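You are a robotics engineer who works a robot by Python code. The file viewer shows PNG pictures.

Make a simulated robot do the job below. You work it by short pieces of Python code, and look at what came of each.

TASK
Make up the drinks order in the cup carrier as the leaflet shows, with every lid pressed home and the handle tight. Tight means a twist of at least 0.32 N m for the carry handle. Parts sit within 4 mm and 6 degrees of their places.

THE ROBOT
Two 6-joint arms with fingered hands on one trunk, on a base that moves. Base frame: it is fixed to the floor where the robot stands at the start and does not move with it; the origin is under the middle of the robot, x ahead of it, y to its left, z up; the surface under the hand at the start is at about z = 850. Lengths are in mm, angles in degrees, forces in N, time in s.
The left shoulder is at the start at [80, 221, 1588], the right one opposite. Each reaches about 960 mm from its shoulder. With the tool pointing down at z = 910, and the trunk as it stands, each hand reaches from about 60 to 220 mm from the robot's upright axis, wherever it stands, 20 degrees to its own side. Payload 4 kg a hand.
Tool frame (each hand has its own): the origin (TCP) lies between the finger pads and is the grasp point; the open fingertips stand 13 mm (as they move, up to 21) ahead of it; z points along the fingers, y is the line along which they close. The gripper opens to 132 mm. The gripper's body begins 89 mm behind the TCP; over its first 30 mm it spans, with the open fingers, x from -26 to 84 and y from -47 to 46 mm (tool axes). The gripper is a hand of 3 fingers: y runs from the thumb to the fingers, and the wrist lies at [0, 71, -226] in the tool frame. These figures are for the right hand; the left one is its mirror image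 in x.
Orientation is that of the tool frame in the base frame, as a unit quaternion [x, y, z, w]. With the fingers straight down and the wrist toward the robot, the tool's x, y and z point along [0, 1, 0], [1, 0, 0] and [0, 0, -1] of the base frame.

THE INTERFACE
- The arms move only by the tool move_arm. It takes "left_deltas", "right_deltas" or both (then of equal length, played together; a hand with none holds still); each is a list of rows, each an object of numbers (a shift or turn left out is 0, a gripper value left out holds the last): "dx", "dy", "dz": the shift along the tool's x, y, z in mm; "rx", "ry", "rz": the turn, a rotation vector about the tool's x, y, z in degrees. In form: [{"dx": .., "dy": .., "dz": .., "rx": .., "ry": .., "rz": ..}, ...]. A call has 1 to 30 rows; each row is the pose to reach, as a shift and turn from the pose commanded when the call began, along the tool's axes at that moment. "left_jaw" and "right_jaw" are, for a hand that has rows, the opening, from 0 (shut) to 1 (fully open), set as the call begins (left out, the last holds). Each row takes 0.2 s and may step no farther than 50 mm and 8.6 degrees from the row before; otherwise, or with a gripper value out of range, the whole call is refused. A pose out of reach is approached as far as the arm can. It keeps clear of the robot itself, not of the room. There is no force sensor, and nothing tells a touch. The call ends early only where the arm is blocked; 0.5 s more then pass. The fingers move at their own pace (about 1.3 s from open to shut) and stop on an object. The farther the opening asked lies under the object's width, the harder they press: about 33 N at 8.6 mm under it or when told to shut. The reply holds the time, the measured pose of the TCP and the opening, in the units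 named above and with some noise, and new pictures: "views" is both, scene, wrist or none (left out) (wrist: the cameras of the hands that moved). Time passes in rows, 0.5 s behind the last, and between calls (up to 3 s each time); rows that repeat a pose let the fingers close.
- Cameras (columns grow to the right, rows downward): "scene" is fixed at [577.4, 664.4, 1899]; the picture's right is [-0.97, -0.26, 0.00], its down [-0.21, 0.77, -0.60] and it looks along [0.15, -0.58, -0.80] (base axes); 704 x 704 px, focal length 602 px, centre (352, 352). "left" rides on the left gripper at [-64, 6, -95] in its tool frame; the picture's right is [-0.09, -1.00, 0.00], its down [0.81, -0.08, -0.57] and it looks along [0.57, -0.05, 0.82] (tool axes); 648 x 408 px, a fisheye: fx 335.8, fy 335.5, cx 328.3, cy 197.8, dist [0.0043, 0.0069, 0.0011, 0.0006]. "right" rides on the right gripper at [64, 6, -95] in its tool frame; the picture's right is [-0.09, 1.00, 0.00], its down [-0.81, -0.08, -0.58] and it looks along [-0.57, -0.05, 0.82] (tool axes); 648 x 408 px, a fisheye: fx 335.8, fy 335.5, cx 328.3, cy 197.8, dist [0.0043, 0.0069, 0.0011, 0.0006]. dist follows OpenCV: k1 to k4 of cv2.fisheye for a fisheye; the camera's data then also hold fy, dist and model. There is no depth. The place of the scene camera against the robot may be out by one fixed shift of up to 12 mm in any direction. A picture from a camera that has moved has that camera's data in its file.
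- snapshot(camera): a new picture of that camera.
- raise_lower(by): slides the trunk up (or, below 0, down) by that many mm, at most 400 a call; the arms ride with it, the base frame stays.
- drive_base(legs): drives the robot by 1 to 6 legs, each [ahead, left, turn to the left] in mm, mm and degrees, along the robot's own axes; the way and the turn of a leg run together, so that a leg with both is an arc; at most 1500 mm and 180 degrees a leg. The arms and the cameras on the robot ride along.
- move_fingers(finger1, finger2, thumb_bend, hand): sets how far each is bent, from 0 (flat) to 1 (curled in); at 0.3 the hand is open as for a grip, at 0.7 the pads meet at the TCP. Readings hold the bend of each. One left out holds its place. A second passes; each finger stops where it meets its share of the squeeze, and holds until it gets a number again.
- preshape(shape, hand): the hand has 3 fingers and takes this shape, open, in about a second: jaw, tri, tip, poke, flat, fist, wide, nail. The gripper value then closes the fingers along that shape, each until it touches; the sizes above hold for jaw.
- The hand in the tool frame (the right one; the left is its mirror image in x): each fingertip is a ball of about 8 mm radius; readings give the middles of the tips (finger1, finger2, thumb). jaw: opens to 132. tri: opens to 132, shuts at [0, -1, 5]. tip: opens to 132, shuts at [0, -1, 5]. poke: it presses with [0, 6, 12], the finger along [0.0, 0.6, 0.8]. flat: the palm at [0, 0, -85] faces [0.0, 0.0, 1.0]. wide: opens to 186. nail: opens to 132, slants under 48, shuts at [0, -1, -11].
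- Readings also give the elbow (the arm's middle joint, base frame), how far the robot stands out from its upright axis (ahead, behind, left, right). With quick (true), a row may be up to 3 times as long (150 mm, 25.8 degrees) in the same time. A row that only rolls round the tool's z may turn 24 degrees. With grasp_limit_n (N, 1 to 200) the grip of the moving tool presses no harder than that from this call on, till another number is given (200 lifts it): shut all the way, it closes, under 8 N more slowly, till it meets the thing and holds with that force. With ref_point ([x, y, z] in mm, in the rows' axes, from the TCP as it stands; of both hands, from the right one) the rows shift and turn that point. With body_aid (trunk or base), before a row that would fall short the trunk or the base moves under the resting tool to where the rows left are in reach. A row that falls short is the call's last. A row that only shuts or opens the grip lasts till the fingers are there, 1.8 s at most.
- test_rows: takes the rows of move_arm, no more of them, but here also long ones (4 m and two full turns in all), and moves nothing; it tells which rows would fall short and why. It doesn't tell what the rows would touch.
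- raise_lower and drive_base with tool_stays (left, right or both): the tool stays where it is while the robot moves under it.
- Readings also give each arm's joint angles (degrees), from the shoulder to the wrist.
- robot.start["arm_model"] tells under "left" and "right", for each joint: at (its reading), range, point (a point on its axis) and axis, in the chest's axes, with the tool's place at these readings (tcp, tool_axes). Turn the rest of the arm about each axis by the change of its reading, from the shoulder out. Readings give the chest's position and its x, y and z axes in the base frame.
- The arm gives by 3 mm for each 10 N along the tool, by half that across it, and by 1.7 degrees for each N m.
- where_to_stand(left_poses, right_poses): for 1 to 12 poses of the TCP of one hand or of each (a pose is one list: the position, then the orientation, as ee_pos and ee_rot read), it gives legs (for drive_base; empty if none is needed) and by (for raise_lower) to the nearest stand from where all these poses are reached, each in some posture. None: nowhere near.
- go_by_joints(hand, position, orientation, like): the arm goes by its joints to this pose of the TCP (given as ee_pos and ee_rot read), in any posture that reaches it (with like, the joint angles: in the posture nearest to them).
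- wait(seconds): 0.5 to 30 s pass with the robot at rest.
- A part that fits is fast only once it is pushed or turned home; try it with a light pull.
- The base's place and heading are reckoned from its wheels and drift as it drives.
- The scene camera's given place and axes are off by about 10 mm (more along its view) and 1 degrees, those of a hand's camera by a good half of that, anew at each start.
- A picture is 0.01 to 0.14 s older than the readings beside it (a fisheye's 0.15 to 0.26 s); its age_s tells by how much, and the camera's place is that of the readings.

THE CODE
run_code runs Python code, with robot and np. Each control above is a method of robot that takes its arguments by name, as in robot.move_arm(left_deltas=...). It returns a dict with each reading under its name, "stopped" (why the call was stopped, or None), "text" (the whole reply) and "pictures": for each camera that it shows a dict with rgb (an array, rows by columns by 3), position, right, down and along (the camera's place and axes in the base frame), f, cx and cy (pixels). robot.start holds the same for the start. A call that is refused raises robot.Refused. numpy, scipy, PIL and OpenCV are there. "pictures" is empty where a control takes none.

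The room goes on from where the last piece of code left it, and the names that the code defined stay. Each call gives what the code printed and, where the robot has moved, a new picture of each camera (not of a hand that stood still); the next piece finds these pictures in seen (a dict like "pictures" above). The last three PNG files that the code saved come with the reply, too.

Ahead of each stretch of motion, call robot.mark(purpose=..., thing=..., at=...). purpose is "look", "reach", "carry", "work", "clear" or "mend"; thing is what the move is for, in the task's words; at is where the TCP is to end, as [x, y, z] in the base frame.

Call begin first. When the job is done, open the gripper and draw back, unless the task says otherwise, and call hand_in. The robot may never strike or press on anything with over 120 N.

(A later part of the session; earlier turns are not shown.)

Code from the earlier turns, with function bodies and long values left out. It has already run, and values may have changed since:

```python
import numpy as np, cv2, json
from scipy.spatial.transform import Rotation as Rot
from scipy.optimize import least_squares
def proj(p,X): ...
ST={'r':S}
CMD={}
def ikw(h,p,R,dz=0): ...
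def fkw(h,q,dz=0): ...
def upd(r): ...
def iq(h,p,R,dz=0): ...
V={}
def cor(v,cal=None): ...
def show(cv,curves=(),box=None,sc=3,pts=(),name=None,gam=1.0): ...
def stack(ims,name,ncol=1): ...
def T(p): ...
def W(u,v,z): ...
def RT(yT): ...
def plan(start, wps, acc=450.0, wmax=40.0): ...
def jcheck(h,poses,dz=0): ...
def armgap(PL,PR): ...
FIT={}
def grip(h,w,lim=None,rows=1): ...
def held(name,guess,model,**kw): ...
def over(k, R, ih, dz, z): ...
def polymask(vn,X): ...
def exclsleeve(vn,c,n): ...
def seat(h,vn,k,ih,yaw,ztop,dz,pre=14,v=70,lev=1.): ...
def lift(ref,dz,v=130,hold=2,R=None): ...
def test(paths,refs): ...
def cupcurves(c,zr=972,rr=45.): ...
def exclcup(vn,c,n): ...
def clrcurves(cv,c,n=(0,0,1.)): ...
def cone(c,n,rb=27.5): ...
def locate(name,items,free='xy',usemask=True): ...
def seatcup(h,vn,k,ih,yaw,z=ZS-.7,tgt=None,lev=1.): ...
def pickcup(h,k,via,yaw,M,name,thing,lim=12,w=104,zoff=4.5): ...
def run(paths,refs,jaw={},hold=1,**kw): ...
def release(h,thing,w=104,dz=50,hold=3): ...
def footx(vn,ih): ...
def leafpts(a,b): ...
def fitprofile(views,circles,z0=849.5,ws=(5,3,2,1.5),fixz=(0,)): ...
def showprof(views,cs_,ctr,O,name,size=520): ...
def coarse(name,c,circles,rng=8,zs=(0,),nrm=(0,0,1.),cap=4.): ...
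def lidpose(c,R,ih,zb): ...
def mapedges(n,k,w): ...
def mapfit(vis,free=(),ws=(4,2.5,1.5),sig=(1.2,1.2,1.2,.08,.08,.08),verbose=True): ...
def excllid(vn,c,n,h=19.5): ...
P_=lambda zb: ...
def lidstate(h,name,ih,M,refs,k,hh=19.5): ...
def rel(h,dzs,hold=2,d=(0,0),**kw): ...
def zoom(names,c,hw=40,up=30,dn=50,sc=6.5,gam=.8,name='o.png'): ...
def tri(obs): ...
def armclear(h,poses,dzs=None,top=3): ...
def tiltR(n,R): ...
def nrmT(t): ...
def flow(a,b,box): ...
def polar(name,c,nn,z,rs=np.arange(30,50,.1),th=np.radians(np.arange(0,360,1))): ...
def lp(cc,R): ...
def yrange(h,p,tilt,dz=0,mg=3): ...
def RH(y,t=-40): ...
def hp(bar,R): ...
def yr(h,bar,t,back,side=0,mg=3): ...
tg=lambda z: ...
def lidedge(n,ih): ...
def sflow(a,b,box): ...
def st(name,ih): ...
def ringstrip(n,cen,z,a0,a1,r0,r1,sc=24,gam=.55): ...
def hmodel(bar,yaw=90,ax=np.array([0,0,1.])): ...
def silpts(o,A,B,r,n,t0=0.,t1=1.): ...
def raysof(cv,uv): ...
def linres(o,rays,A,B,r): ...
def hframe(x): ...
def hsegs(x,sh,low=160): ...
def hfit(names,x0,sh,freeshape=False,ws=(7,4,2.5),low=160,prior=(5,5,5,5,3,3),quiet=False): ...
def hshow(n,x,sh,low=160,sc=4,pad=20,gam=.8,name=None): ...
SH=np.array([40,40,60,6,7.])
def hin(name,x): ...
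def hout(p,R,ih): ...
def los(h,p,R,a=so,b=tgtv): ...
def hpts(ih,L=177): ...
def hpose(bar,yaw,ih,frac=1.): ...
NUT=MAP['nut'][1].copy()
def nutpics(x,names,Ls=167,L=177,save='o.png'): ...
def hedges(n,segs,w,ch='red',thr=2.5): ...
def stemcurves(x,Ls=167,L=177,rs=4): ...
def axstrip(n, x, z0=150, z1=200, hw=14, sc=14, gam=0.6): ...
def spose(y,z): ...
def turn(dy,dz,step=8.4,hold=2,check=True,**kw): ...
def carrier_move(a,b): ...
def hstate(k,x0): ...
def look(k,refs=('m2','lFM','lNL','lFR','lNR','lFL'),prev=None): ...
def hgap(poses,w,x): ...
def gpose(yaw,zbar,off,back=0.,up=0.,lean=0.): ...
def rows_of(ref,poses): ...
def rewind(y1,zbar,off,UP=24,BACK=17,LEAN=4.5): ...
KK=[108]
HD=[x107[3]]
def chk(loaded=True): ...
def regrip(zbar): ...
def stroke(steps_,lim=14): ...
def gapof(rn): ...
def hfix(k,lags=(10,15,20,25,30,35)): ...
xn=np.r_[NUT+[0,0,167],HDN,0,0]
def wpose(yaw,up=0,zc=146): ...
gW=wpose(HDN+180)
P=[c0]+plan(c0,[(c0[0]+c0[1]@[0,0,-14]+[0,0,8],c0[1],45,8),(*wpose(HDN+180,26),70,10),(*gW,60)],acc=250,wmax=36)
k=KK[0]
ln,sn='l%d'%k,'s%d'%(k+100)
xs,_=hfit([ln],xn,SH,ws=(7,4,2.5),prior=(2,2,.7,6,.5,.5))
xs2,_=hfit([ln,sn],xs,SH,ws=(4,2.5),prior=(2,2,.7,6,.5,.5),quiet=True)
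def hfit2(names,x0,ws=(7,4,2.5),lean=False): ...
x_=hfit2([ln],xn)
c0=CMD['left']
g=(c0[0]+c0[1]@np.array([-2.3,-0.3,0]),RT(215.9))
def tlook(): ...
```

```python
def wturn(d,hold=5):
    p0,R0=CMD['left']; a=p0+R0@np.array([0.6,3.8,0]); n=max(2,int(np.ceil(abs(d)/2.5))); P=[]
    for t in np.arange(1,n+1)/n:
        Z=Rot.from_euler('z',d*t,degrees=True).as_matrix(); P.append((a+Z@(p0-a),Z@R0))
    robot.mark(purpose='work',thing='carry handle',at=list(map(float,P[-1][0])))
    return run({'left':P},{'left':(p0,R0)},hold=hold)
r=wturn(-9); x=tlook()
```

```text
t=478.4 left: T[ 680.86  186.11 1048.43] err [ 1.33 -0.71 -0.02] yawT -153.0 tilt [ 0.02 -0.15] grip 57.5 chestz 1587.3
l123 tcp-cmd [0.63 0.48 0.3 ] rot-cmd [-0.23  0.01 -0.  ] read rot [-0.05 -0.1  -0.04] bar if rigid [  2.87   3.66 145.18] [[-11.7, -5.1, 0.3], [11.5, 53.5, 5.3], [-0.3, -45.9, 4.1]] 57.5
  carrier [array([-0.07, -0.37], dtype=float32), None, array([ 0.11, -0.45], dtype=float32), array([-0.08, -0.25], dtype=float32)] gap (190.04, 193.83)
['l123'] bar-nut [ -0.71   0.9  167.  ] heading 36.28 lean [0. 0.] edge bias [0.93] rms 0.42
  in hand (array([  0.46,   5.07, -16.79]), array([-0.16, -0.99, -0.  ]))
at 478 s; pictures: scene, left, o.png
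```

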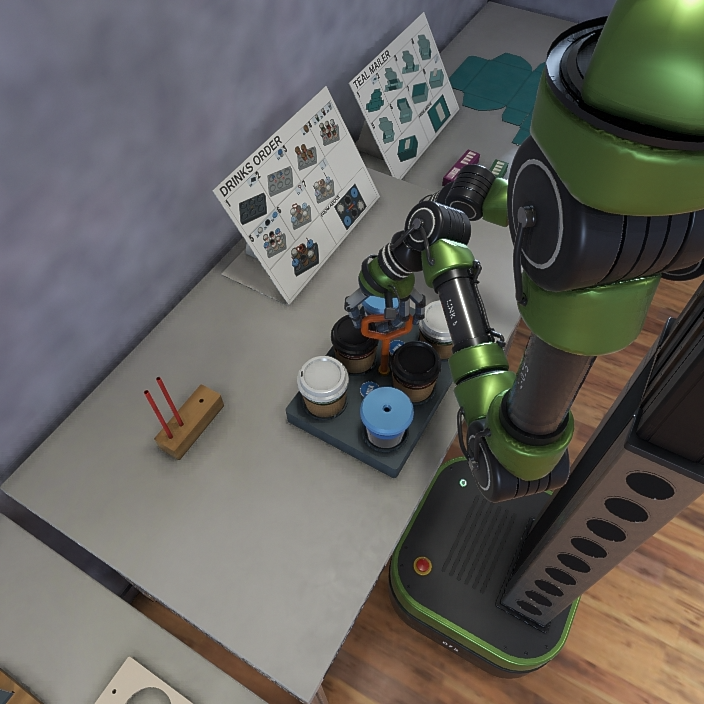

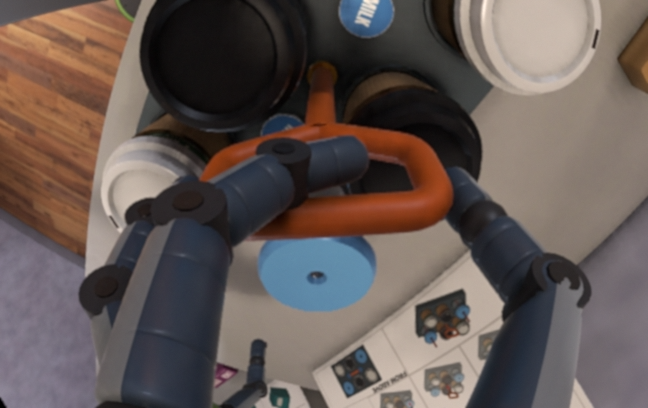

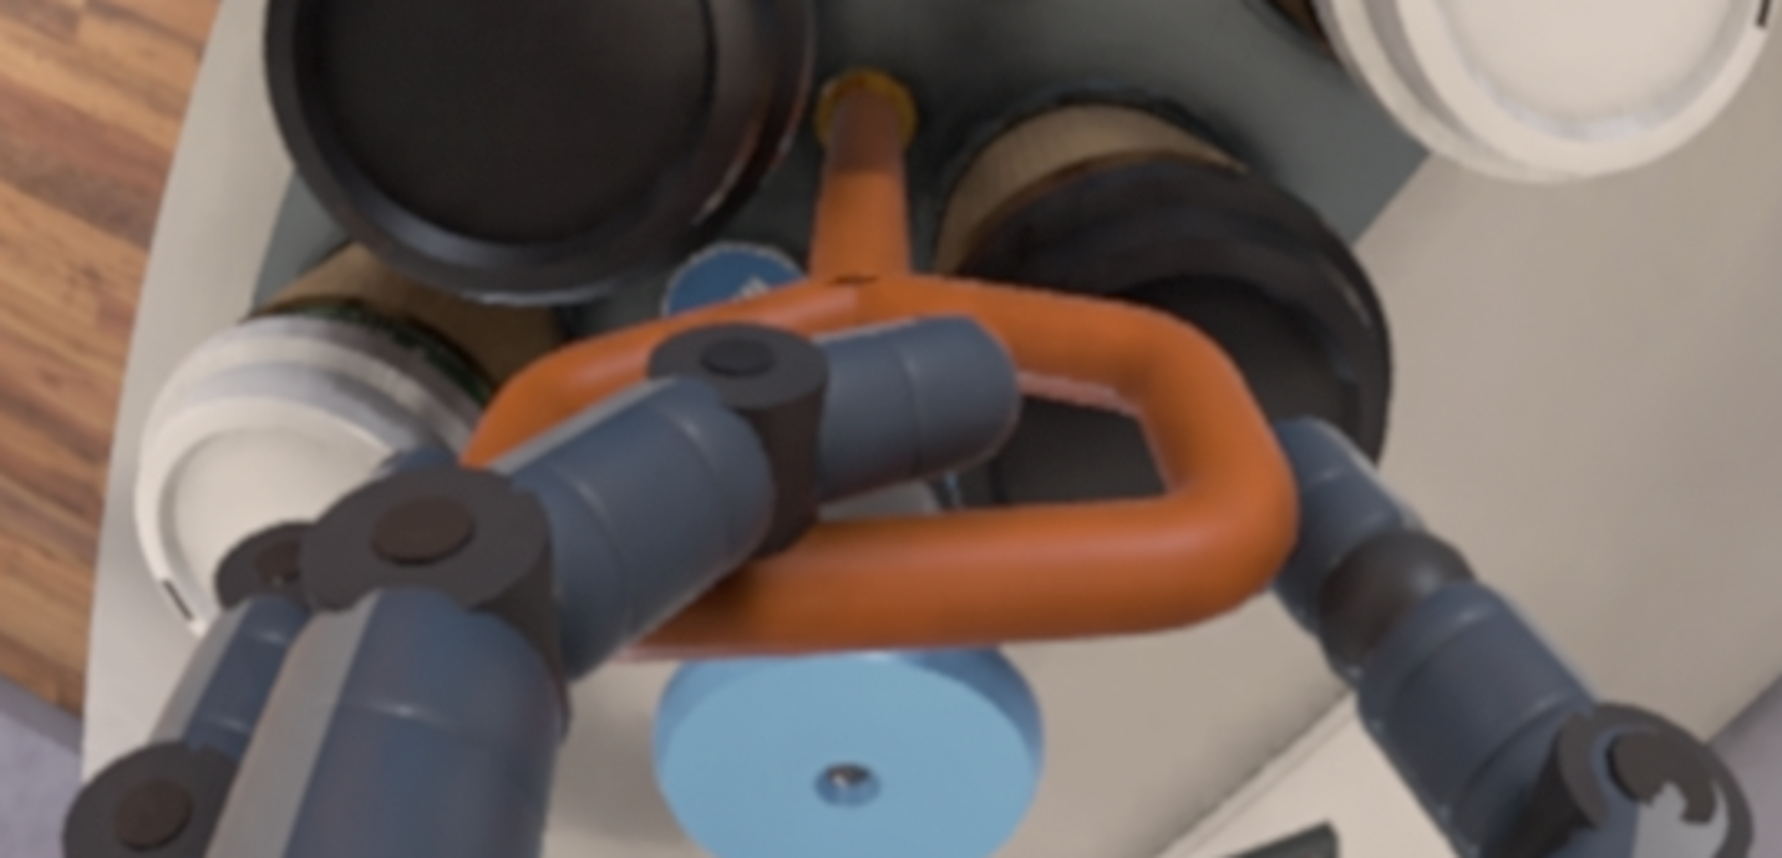

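```python
print(ST['r']['left_bend'],ST['r']['left_fingertips'],ST['r']['right_bend'],ST['r']['right_fingertips'])
AX=np.r_[x[:2],NUT[2]]; print(T(AX))
def fpose(yaw,off=W(-0.5,0.2,0.6),ih=np.array([6.,0,4.5]),zc=145):
    R=RT(yaw); return AX+[0,0,zc]-R@ih-off,R
g=fpose(36.1+180+11.5+3.2); c0=CMD['left']
P=[c0]*4+plan(c0,[(*g,40)],wmax=30)
print(len(P),jcheck('left',P),test({'left':P},{'left':c0}),hgap(P[4:],118,x))
```

```text
[0.76, 0.42, 0.48] [[-11.7, -5.1, 0.3], [11.5, 53.5, 5.3], [-0.3, -45.9, 4.1]] [0.4, 0.4, 0.4] [[12.9, 57.6, 5.4], [-11.6, 58.6, 4.6], [-0.6, -59.0, 4.2]]
[675.86 184.67 898.55]
10 margin 7 maxstep 4 elbow z 1211 q [ -48.   -6.    0.  113.  -42. -108.  -95.] ok (array([ 6.1,  7.4,  9.3,  9.7,  9.8, 10. ]), np.float64(6.1))
at 478 s; pictures: scene
```

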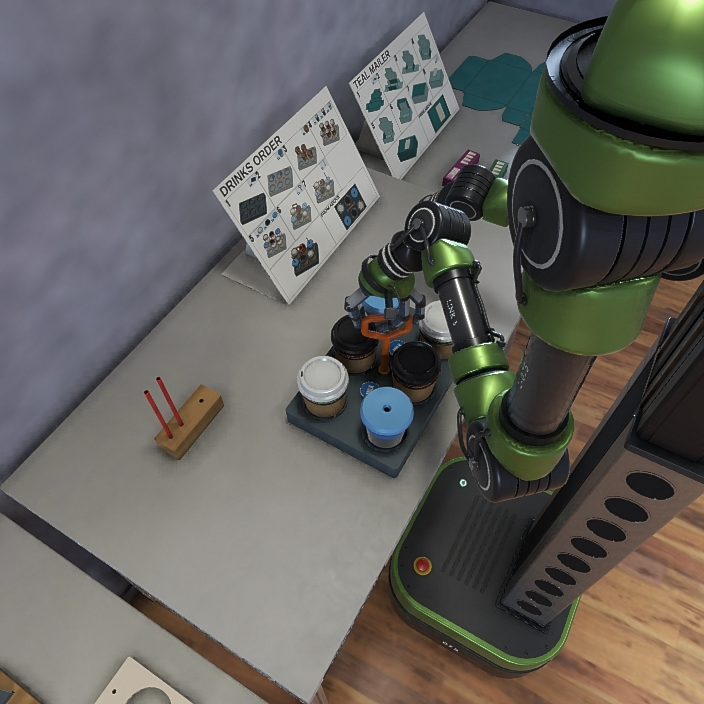

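```python
robot.mark(purpose='reach',thing='carry handle',at=list(map(float,g[0])))
r=run({'left':[c0]+P},{'left':c0},jaw={'left':118},hold=3,check=False)
x=tlook()
```

```text
t=482.7 left: T[ 672.09  188.07 1047.23] err [ 0.38 -0.19 -0.22] yawT -129.3 tilt [-0.02  0.03] grip 118.1 chestz 1586.5
l124 tcp-cmd [-0.39  1.16  1.08] rot-cmd [-0.09  0.07 -0.32] read rot [-0.02 -0.11 -0.06] bar if rigid [ -5.97   5.48 144.96] [[-12.1, 66.2, 4.7], [12.3, 67.0, 6.3], [0.2, -67.8, 3.9]] 118.1
  carrier [array([-0.08, -0.35], dtype=float32), None, array([ 0.12, -0.45], dtype=float32), array([-0.06, -0.27], dtype=float32)] gap (190.75, 193.62)
['l124'] bar-nut [ -0.91   1.16 167.  ] heading 35.98 lean [0. 0.] edge bias [1.01] rms 0.53
  in hand (array([  6.2 ,   0.74, -17.02]), array([ 0.25, -0.97, -0.  ]))
at 483 s; pictures: scene, left, o.png
```

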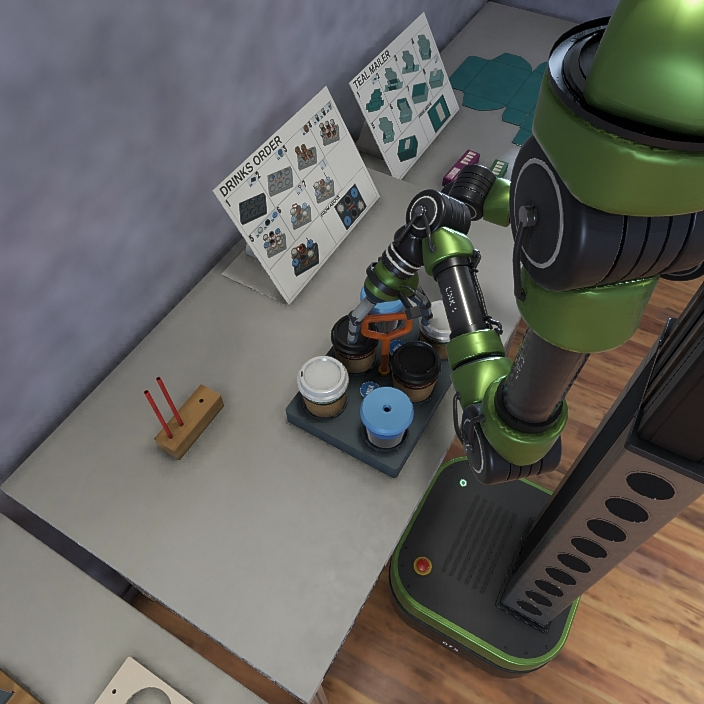

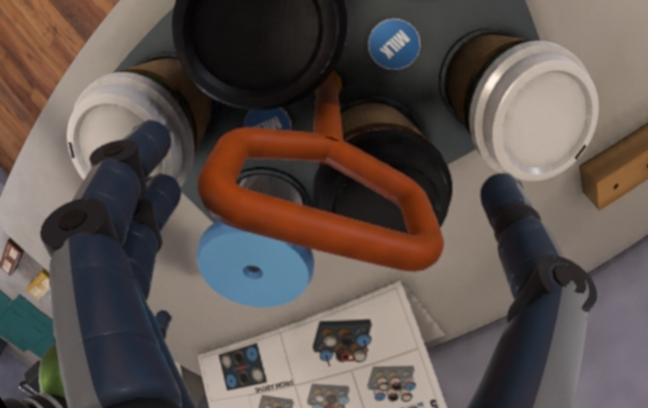

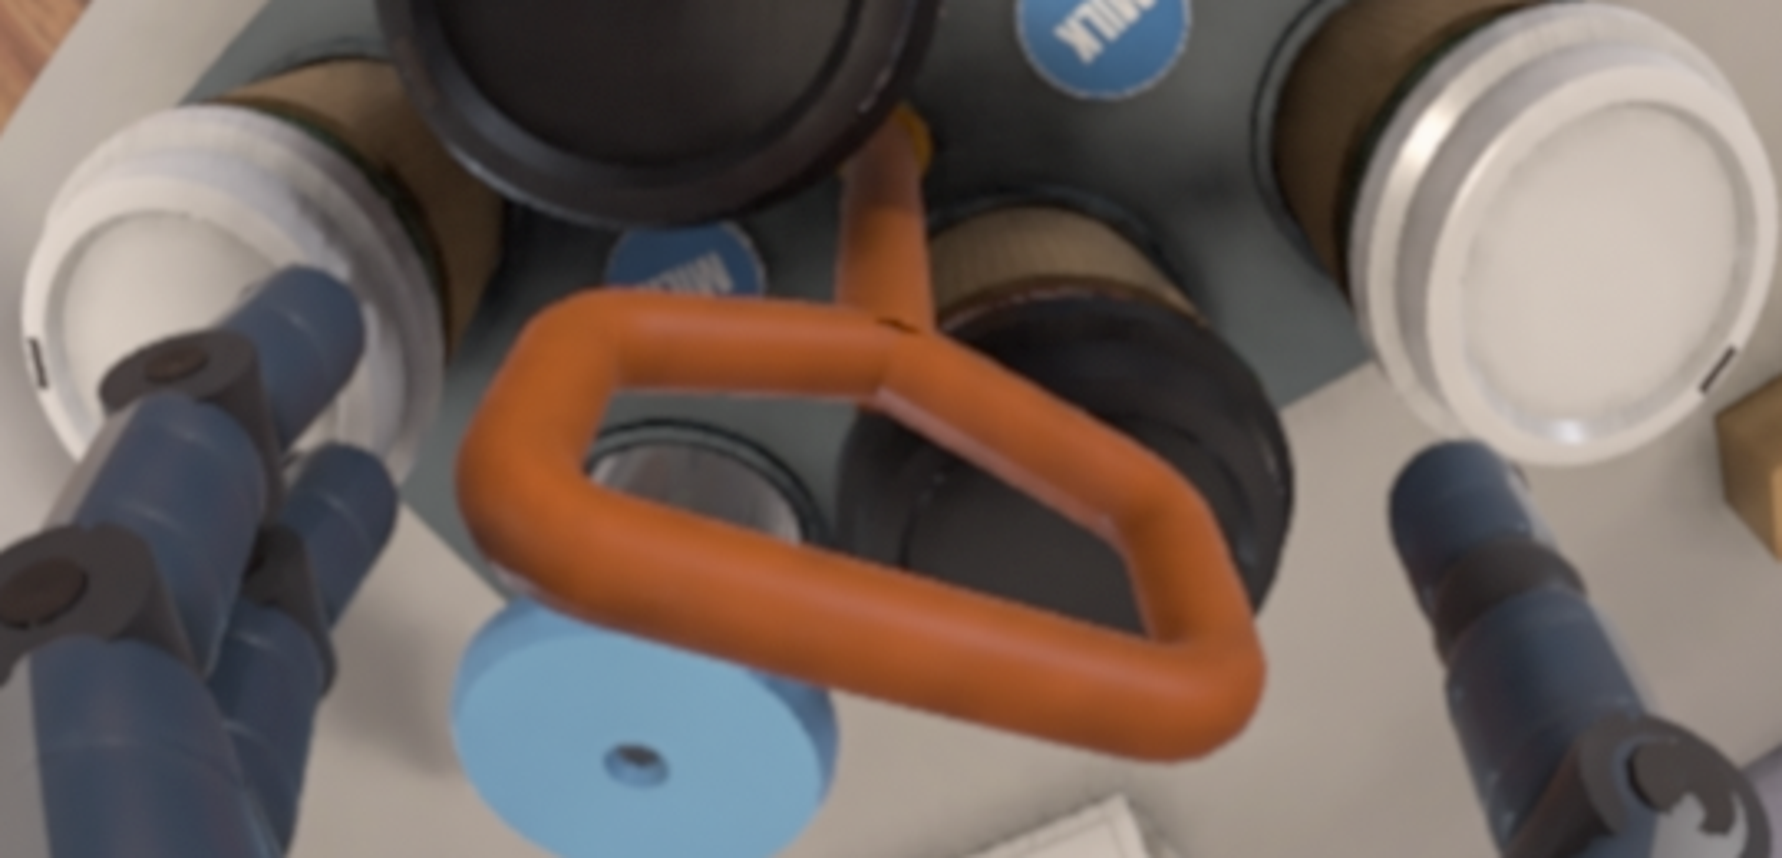

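```python
r=upd(robot.move_fingers(finger2=0.52,thumb_bend=0.53,hand='left')); print(r['left_bend'],r['left_fingertips'])
def wturn(d,hold=5,ih=(6.1,0.3,0)):
    p0,R0=CMD['left']; a=p0+R0@np.array(ih); n=max(1,int(np.ceil(abs(d)/1.8))); P=[]
    for t in np.arange(1,n+1)/n:
        Z=Rot.from_euler('z',d*t,degrees=True).as_matrix(); P.append((a+Z@(p0-a),Z@R0))
    robot.mark(purpose='work',thing='carry handle',at=list(map(float,P[-1][0])))
    return run({'left':P},{'left':(p0,R0)},hold=hold,check=False)
tp=np.array(r['left_fingertips'])
assert abs(tp[1,1]-38)<6 and abs(tp[2,1]+38)<6 and tp[0,1]>55
r=wturn(-5.2,hold=4); x=tlook()
```

```text
[0.34, 0.48, 0.53] [[-12.1, 66.2, 4.7], [11.7, 43.6, 6.6], [0.2, -37.0, 4.5]]
t=485.7 left: T[ 672.23  187.57 1048.21] err [ 0.13 -1.08  0.76] yawT -133.6 tilt [-0.12 -0.03] grip 90.0 chestz 1586.5
l125 tcp-cmd [-0.28 -0.23  1.35] rot-cmd [0.   0.11 0.6 ] read rot [0.03 0.11 0.83] bar if rigid [ -5.49   4.55 145.24] [[-12.1, 66.2, 4.7], [12.3, 37.8, 6.9], [0.1, -37.1, 4.9]] 90.0
  carrier [array([-0.08, -0.34], dtype=float32), None, array([ 0.12, -0.46], dtype=float32), array([-0.09, -0.26], dtype=float32)] gap (191.83, 193.83)
['l125'] bar-nut [ -0.99   1.08 167.  ] heading 35.97 lean [0. 0.] edge bias [0.97] rms 0.51
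  in hand (array([  5.16,   0.01, -16.75]), array([ 0.18, -0.98, -0.  ]))
at 486 s; pictures: scene, left, o.png
```

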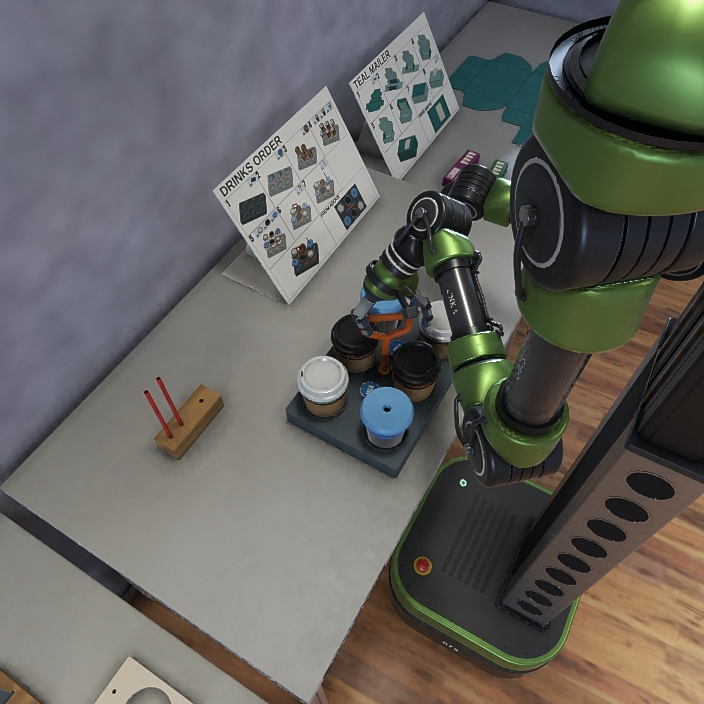

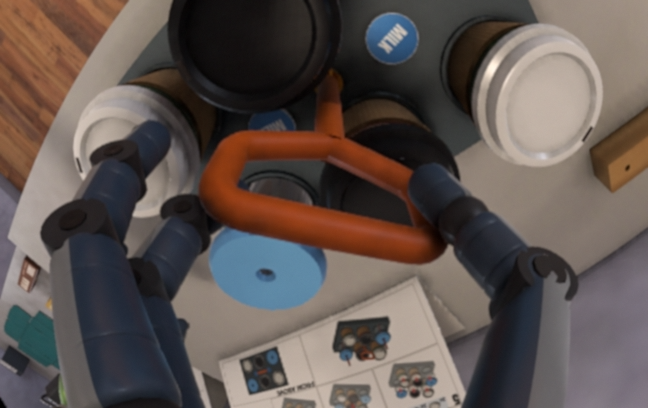

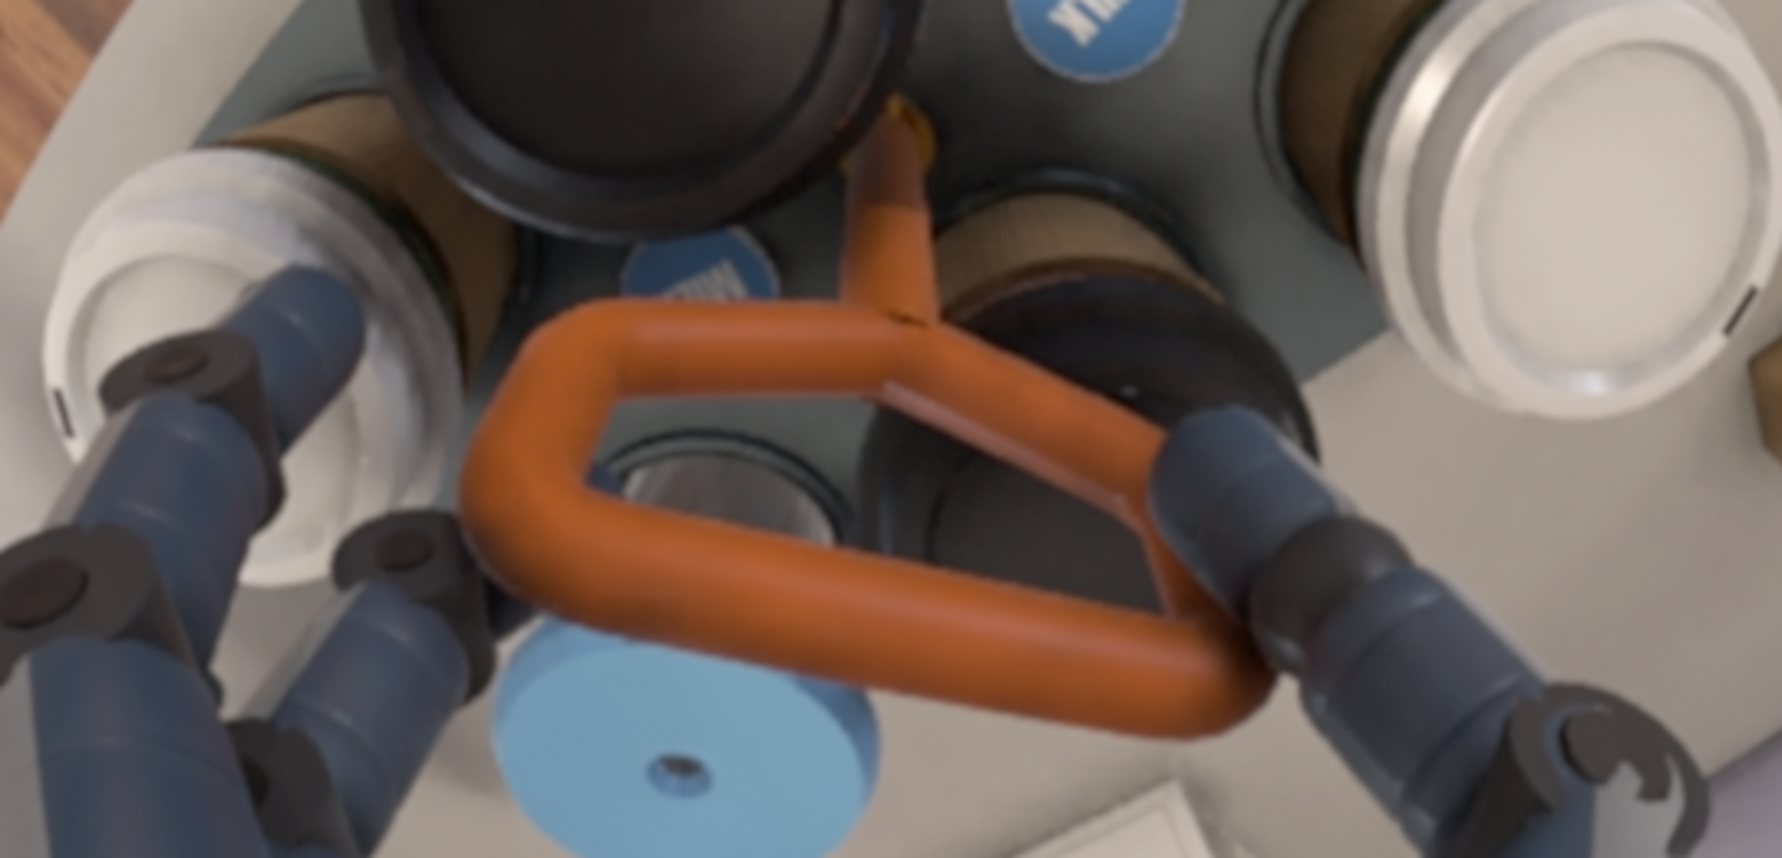

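```python
r=wturn(-0.7,hold=3); x=tlook()
```

```text
t=487.0 left: T[ 673.    187.43 1045.68] err [ 0.85 -1.28 -1.77] yawT -134.0 tilt [0.16 0.11] grip 89.7 chestz 1586.4
l126 tcp-cmd [ 0.48  0.61 -0.1 ] rot-cmd [ 0.05 -0.14  0.87] read rot [ 0.08 -0.14  1.02] bar if rigid [ -4.66   5.46 143.78] [[-12.1, 66.2, 4.7], [12.1, 39.2, 4.3], [0.3, -36.4, 3.7]] 89.7
  carrier [array([-0.07, -0.34], dtype=float32), array([-12.98,  17.99], dtype=float32), array([ 0.12, -0.47], dtype=float32), array([-0.13, -0.25], dtype=float32)] gap (190.04, 193.47)
['l126'] bar-nut [ -1.07   1.12 167.  ] heading 35.98 lean [0. 0.] edge bias [0.96] rms 0.56
  in hand (array([  5.17,   1.14, -18.2 ]), array([ 0.17, -0.99,  0.  ]))
at 487 s; pictures: scene, o.png
```

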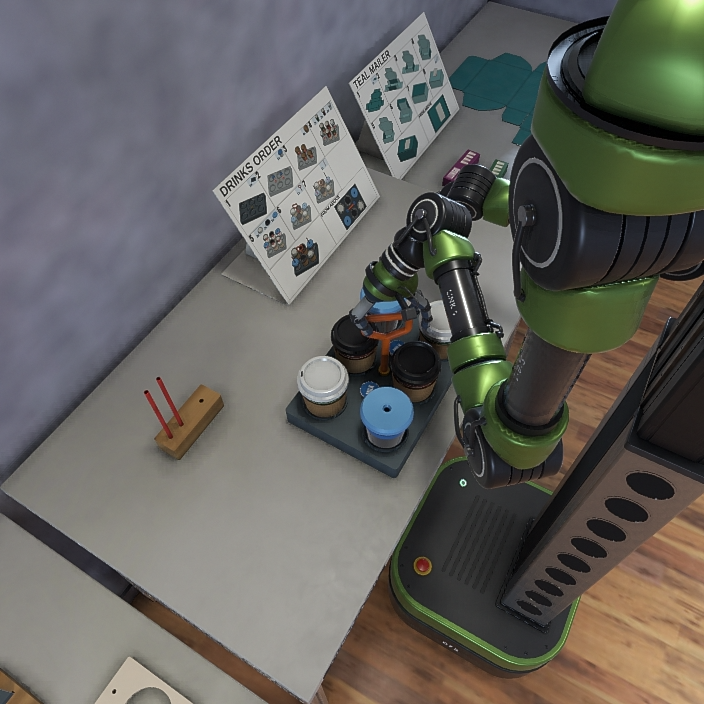

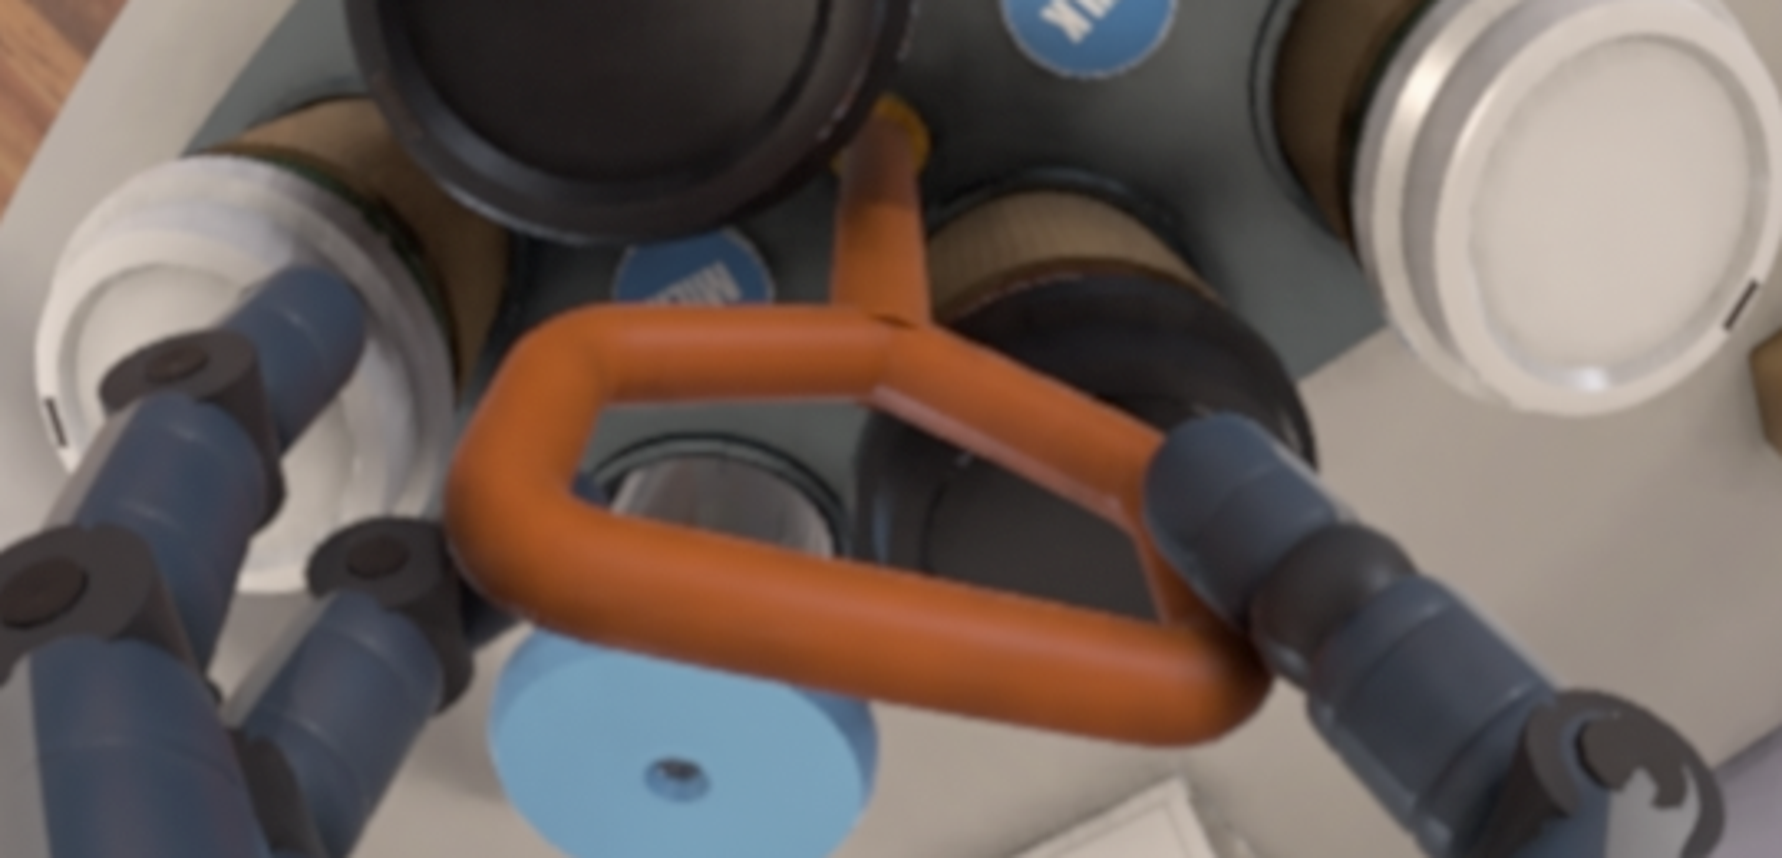

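```python
LC=W(1010,20,960)
cand=[]
for n,v in V.items():
    if v['cam']=='scene': continue
    cv=cor(v); d=LC-cv['position']; 
    if d@np.array(cv['R'])[2]/np.linalg.norm(d)>.75: cand.append((round(np.linalg.norm(d)),n,proj(cv,LC).round().tolist()))
print(sorted(cand)[:12])
import glob; print(sorted(glob.glob('*.png')))
a=show(cor(V['s226']),[],(205,80,390,310),5.5,gam=1.0)
b=show(cor(V['l119']),[],(60,100,340,370),4,gam=1.0)
stack([a],'o.png'); stack([b],'p.png')
```

```text
[(212, 'r21', [191.0, 343.0]), (238, 'r20', [205.0, 273.0]), (288, 'r9', [371.0, 411.0]), (352, 'r30', [135.0, 332.0]), (353, 'r79', [154.0, 314.0]), (355, 'r47', [148.0, 354.0]), (362, 'r28', [143.0, 320.0]), (386, 'rB', [308.0, 265.0]), (392, 'l87', [469.0, 392.0]), (393, 'l86', [469.0, 391.0]), (395, 'l88', [467.0, 386.0]), (402, 'l85', [463.0, 366.0])]
['a.png', 'b.png', 'c.png', 'c1.png', 'c2.png', 'leaf.png', 'leaf_rect.png', 'leftB.png', 'o.png', 'o2.png', 'p.png', 'r0.png', 'rightB.png', 'scene0.png', 'top.png']
at 487 s; pictures: o.png, p.png
```

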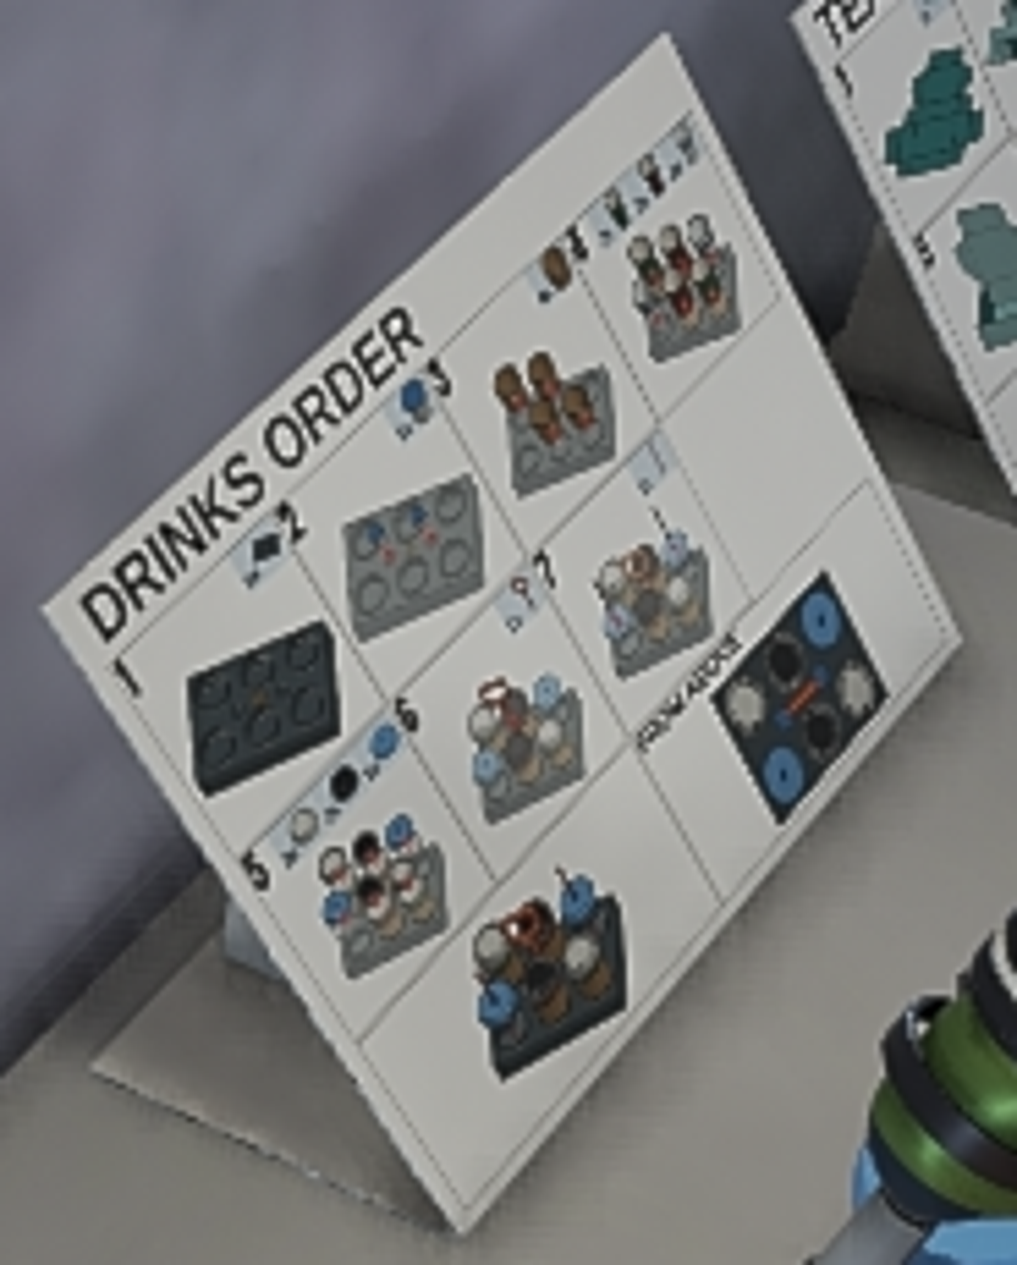

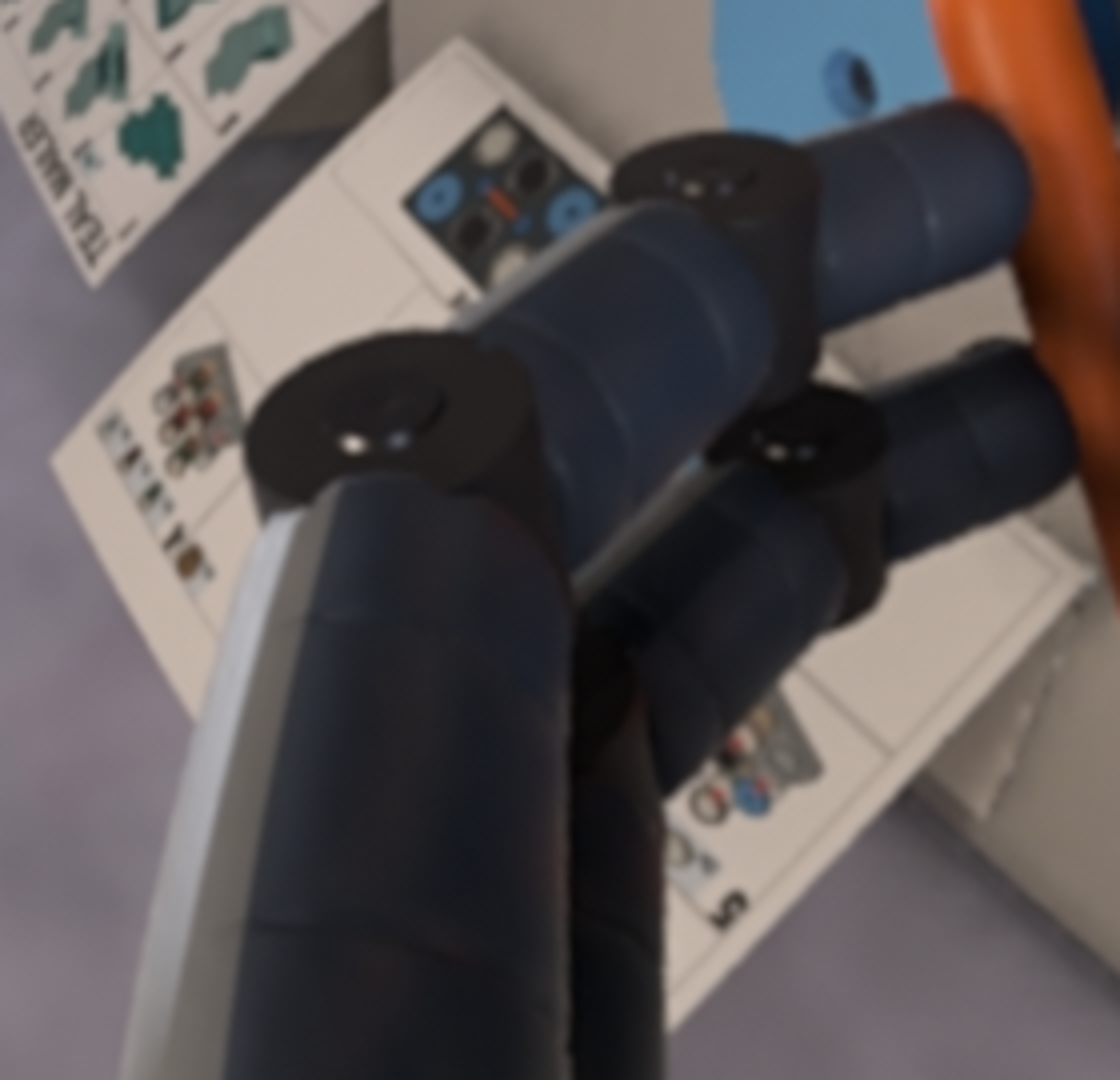

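```python
AX=np.r_[x[:2],NUT[2]]; OFFC=W(-0.5,0.3,0.6); RHO=33.; WCR=116
def cpose(a,yaw,rho=RHO,dz=-9):
    R=RT(yaw); tip=AX+W(rho*np.cos(np.radians(a)),rho*np.sin(np.radians(a)),167+dz)
    return tip-R@np.array([0,-(WCR/2+8.5),4])-OFFC,R
for yaw in (-130,-140,-150,-160,-175,90,105,120,130):
    C=[cpose(a,yaw) for a in range(0,361,20)]
    ms=[max([m for q,m in ikw('left',*c) if q[4]<90 and q[4]>-90] or [-99]) for c in C]
    print(yaw,'margin',round(min(ms)),'gap',armgap(C,[CMD['right']]),'elbow u min',round(min(T(fkw('left',iq('left',*c))[2][3])[0] for c in C)),iq('left',*C[0]).round())
for yaw in (135,130,120,100,-158.5,-125,-122):
    R=RT(yaw); p=AX+[0,0,145]-R@np.array([6.*(1 if yaw>0 else -1),0,4.5]); print('fork',yaw,[(q.round().astype(int).tolist(),round(m)) for q,m in ikw('left',p,R) if abs(q[4])<90])
```

```text
-130 margin -4 gap 24 elbow u min 394 [ -54.    0.    0.  109.  -43. -113.  -92.]
-140 margin 1 gap 37 elbow u min 382 [ -55.   -3.    0.  112.  -42. -107.  -99.]
-150 margin 7 gap 52 elbow u min 369 [ -55.   -7.    0.  116.  -41. -101. -106.]
-160 margin 14 gap 69 elbow u min 354 [ -54.  -11.    0.  119.  -38.  -94. -114.]
-175 margin 17 gap 94 elbow u min 330 [ -51.  -16.    0.  124.  -32.  -84. -128.]
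90 margin 15 gap 158 elbow u min 314 [-12.  -9.   0. 118.  40. -97. 111.]
105 margin 17 gap 157 elbow u min 281 [-14. -14.   0. 122.  35. -87. 123.]
120 margin 14 gap 156 elbow u min 257 [-19. -19.   0. 126.  26. -77. 139.]
130 margin 7 gap 153 elbow u min 250 [-23. -21.   0. 128.  18. -71. 152.]
fork 135 [([-33, -16, 0, 122, 9, -67, 166], 6)]
fork 130 [([-31, -16, 0, 122, 13, -68, 160], 12)]
fork 120 [([-29, -15, 0, 121, 21, -72, 148], 24)]
fork 100 [([-26, -12, 0, 119, 32, -82, 128], 28)]
fork -158.5 [([-48, -10, 0, 117, -37, -90, -117], 25)]
fork -125 [([-48, -4, 0, 110, -42, -111, -92], 4)]
fork -122 [([-48, -3, 0, 110, -42, -112, -90], 3)]
at 487 s; pictures: none, as the robot has not moved
```

```python
c0=CMD['left']; a=c0[0]+c0[1]@np.array([6.1,.3,0]); Z=Rot.from_euler('z',3,degrees=True).as_matrix(); c1=(a+Z@(c0[0]-a),Z@c0[1])
g=fpose(36+180-11.5-3.2,ih=np.array([-6.,0,4.5]),off=W(-0.6,-0.3,0.6))
P=[c1]*3+plan(c1,[(*g,40)],wmax=32)
print(len(P),jcheck('left',P),hgap(P[3:],118,x)[1])
robot.mark(purpose='mend',thing='carry handle',at=list(map(float,g[0])))
r=run({'left':P},{'left':c0},jaw={'left':118},hold=2)
x=tlook()
```

```text
9 margin 9 maxstep 5 elbow z 1210 q [ -48.  -10.    0.  117.  -37.  -90. -117.] 8.8
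t=489.5 left: T[ 678.46  179.53 1046.35] err [ 0.19 -0.06 -1.1 ] yawT -158.6 tilt [-0.14  0.13] grip 117.4 chestz 1586.5
l127 tcp-cmd [-0.14  0.75  0.99] rot-cmd [0.13 0.12 0.1 ] read rot [0.1  0.2  0.19] bar if rigid [  0.85  -3.2  144.87] [[-12.1, 66.2, 4.7], [12.6, 66.8, 6.0], [0.0, -68.2, 4.9]] 117.4
  carrier [array([-0.09, -0.34], dtype=float32), None, array([ 0.12, -0.42], dtype=float32), array([-0.11, -0.23], dtype=float32)] gap (191.47, 193.76)
['l127'] bar-nut [ -0.39   1.14 167.  ] heading 36.03 lean [0. 0.] edge bias [1.15] rms 0.49
  in hand (array([ -5.01,   0.18, -17.1 ]), array([-0.25, -0.97, -0.  ]))
at 490 s; pictures: scene, left, o.png
```

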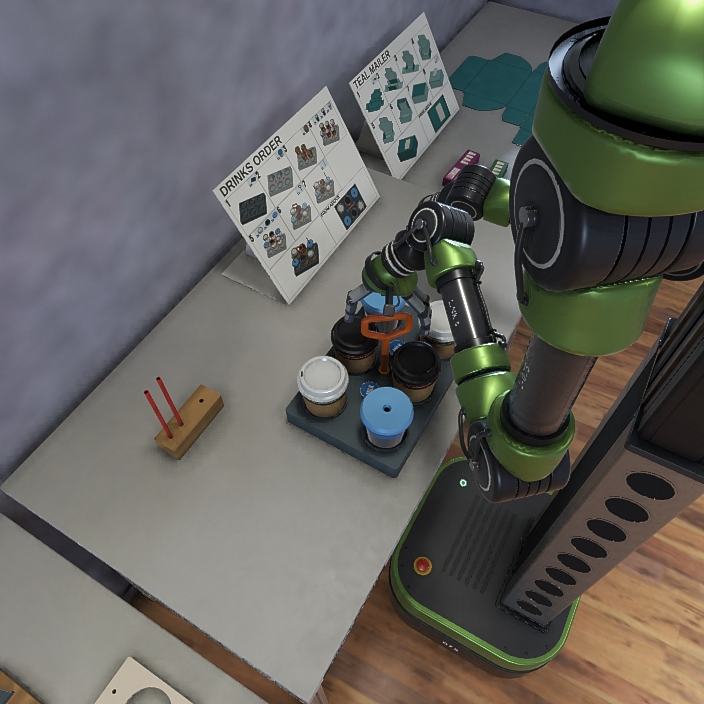

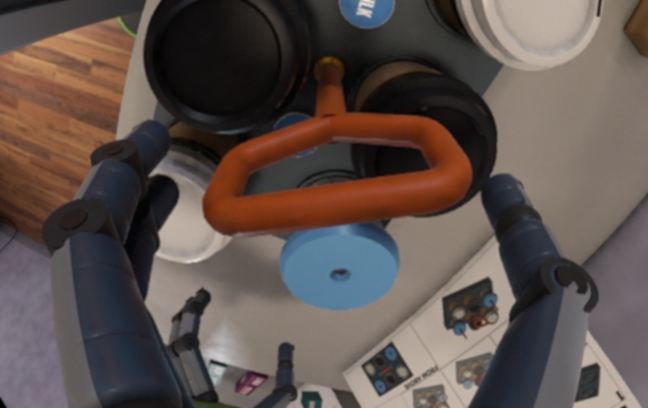

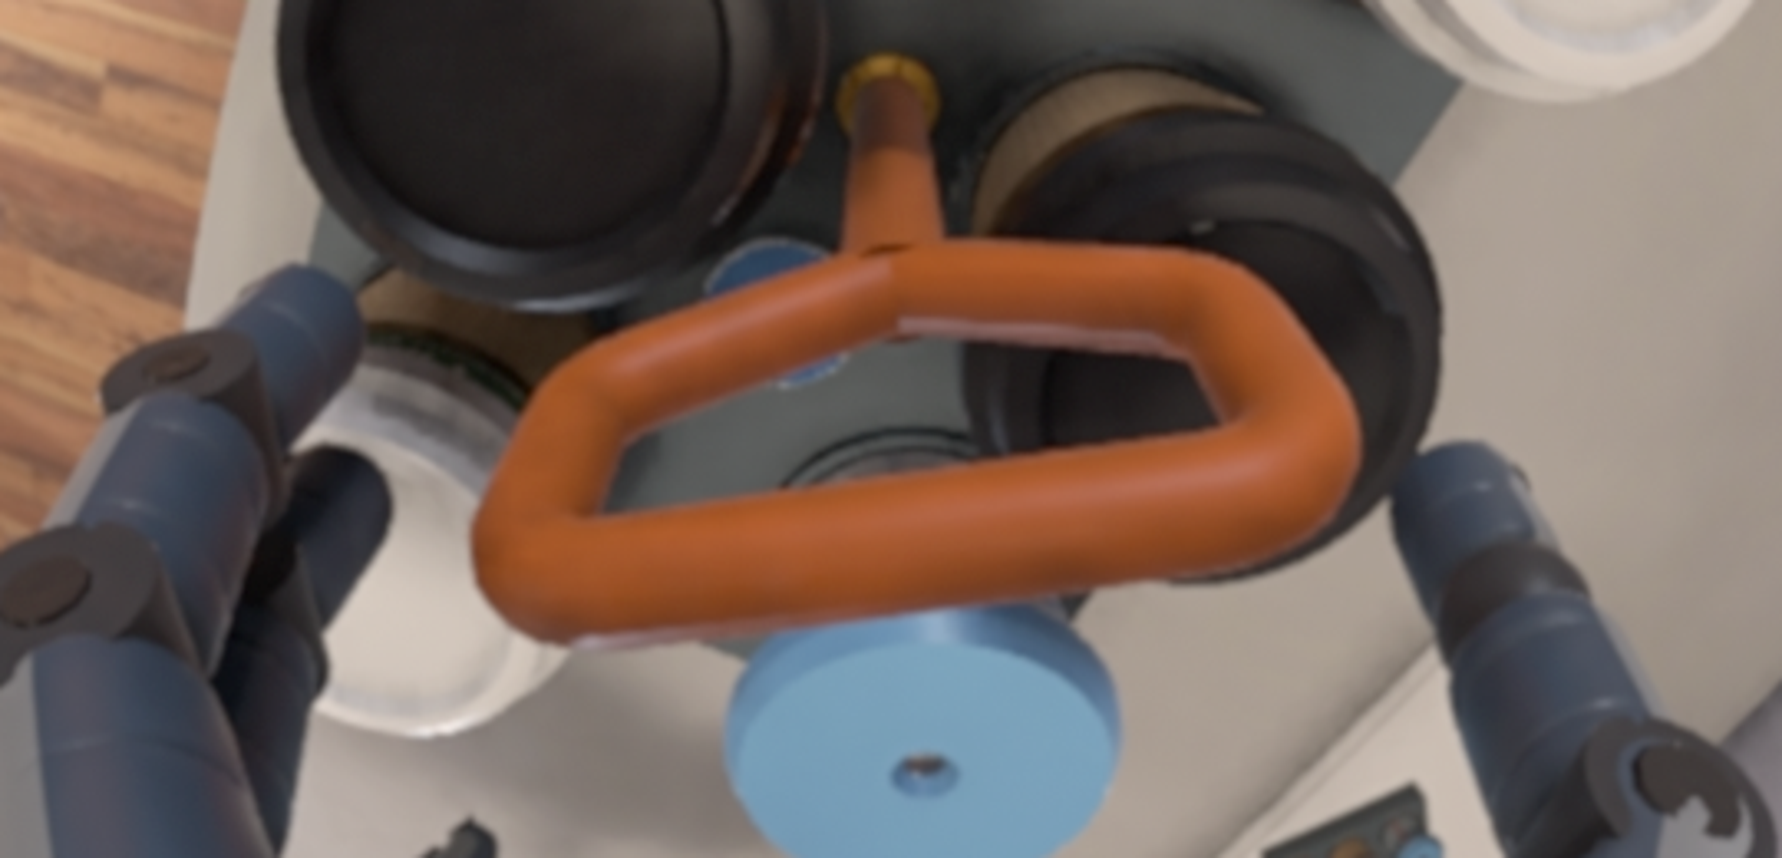

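```python
r=upd(robot.move_fingers(finger1=0.52,thumb_bend=0.53,hand='left')); print(r['left_bend'],r['left_fingertips'])
def wturn(d,hold=5,ih=(6.1,0.3,0),step=1.8,shift=(0,0,0),purpose='work'):
    p0,R0=CMD['left']; a=p0+R0@np.array(ih); n=max(1,int(np.ceil(abs(d)/step))); P=[]
    for t in np.arange(1,n+1)/n:
        Z=Rot.from_euler('z',d*t,degrees=True).as_matrix(); P.append((a+Z@(p0+R0@np.array(shift)*min(1,t*n/2)-a),Z@R0))
    robot.mark(purpose=purpose,thing='carry handle',at=list(map(float,P[-1][0])))
    return run({'left':P},{'left':(p0,R0)},hold=hold,check=n>5)
tp=np.array(r['left_fingertips'])
assert abs(tp[0,1]-38)<8 and abs(tp[2,1]+38)<8 and tp[1,1]>55
r=wturn(6.5,hold=2,ih=(-5.3,.2,0),shift=(0.7,0,0),purpose='mend'); x=tlook()
```

```text
[0.5, 0.34, 0.54] [[-12.4, 40.6, 5.5], [12.6, 66.8, 6.0], [-0.1, -31.7, 3.0]]
t=492.4 left: T[ 680.6   179.03 1046.78] err [ 1.46 -0.21 -0.67] yawT -153.5 tilt [-0.34  0.14] grip 66.6 chestz 1587.2
l128 tcp-cmd [ 0.79 -0.12 -0.26] rot-cmd [-0.02  0.33 -1.33] read rot [ 0.09  0.21 -1.19] bar if rigid [  2.61  -4.49 143.63] [[-12.0, 38.7, 4.9], [12.6, 66.8, 6.0], [-0.1, -42.5, 4.7]] 66.6
  carrier [array([-0.06, -0.32], dtype=float32), None, array([ 0.12, -0.45], dtype=float32), array([-0.1, -0.2], dtype=float32)] gap (189.53, 193.19)
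['l128'] bar-nut [ -0.64   1.36 167.  ] heading 36.23 lean [0. 0.] edge bias [1.21] rms 0.59
  in hand (array([ -7.2 ,   1.01, -18.33]), array([-0.17, -0.99, -0.  ]))
at 492 s; pictures: scene, left, o.png
```

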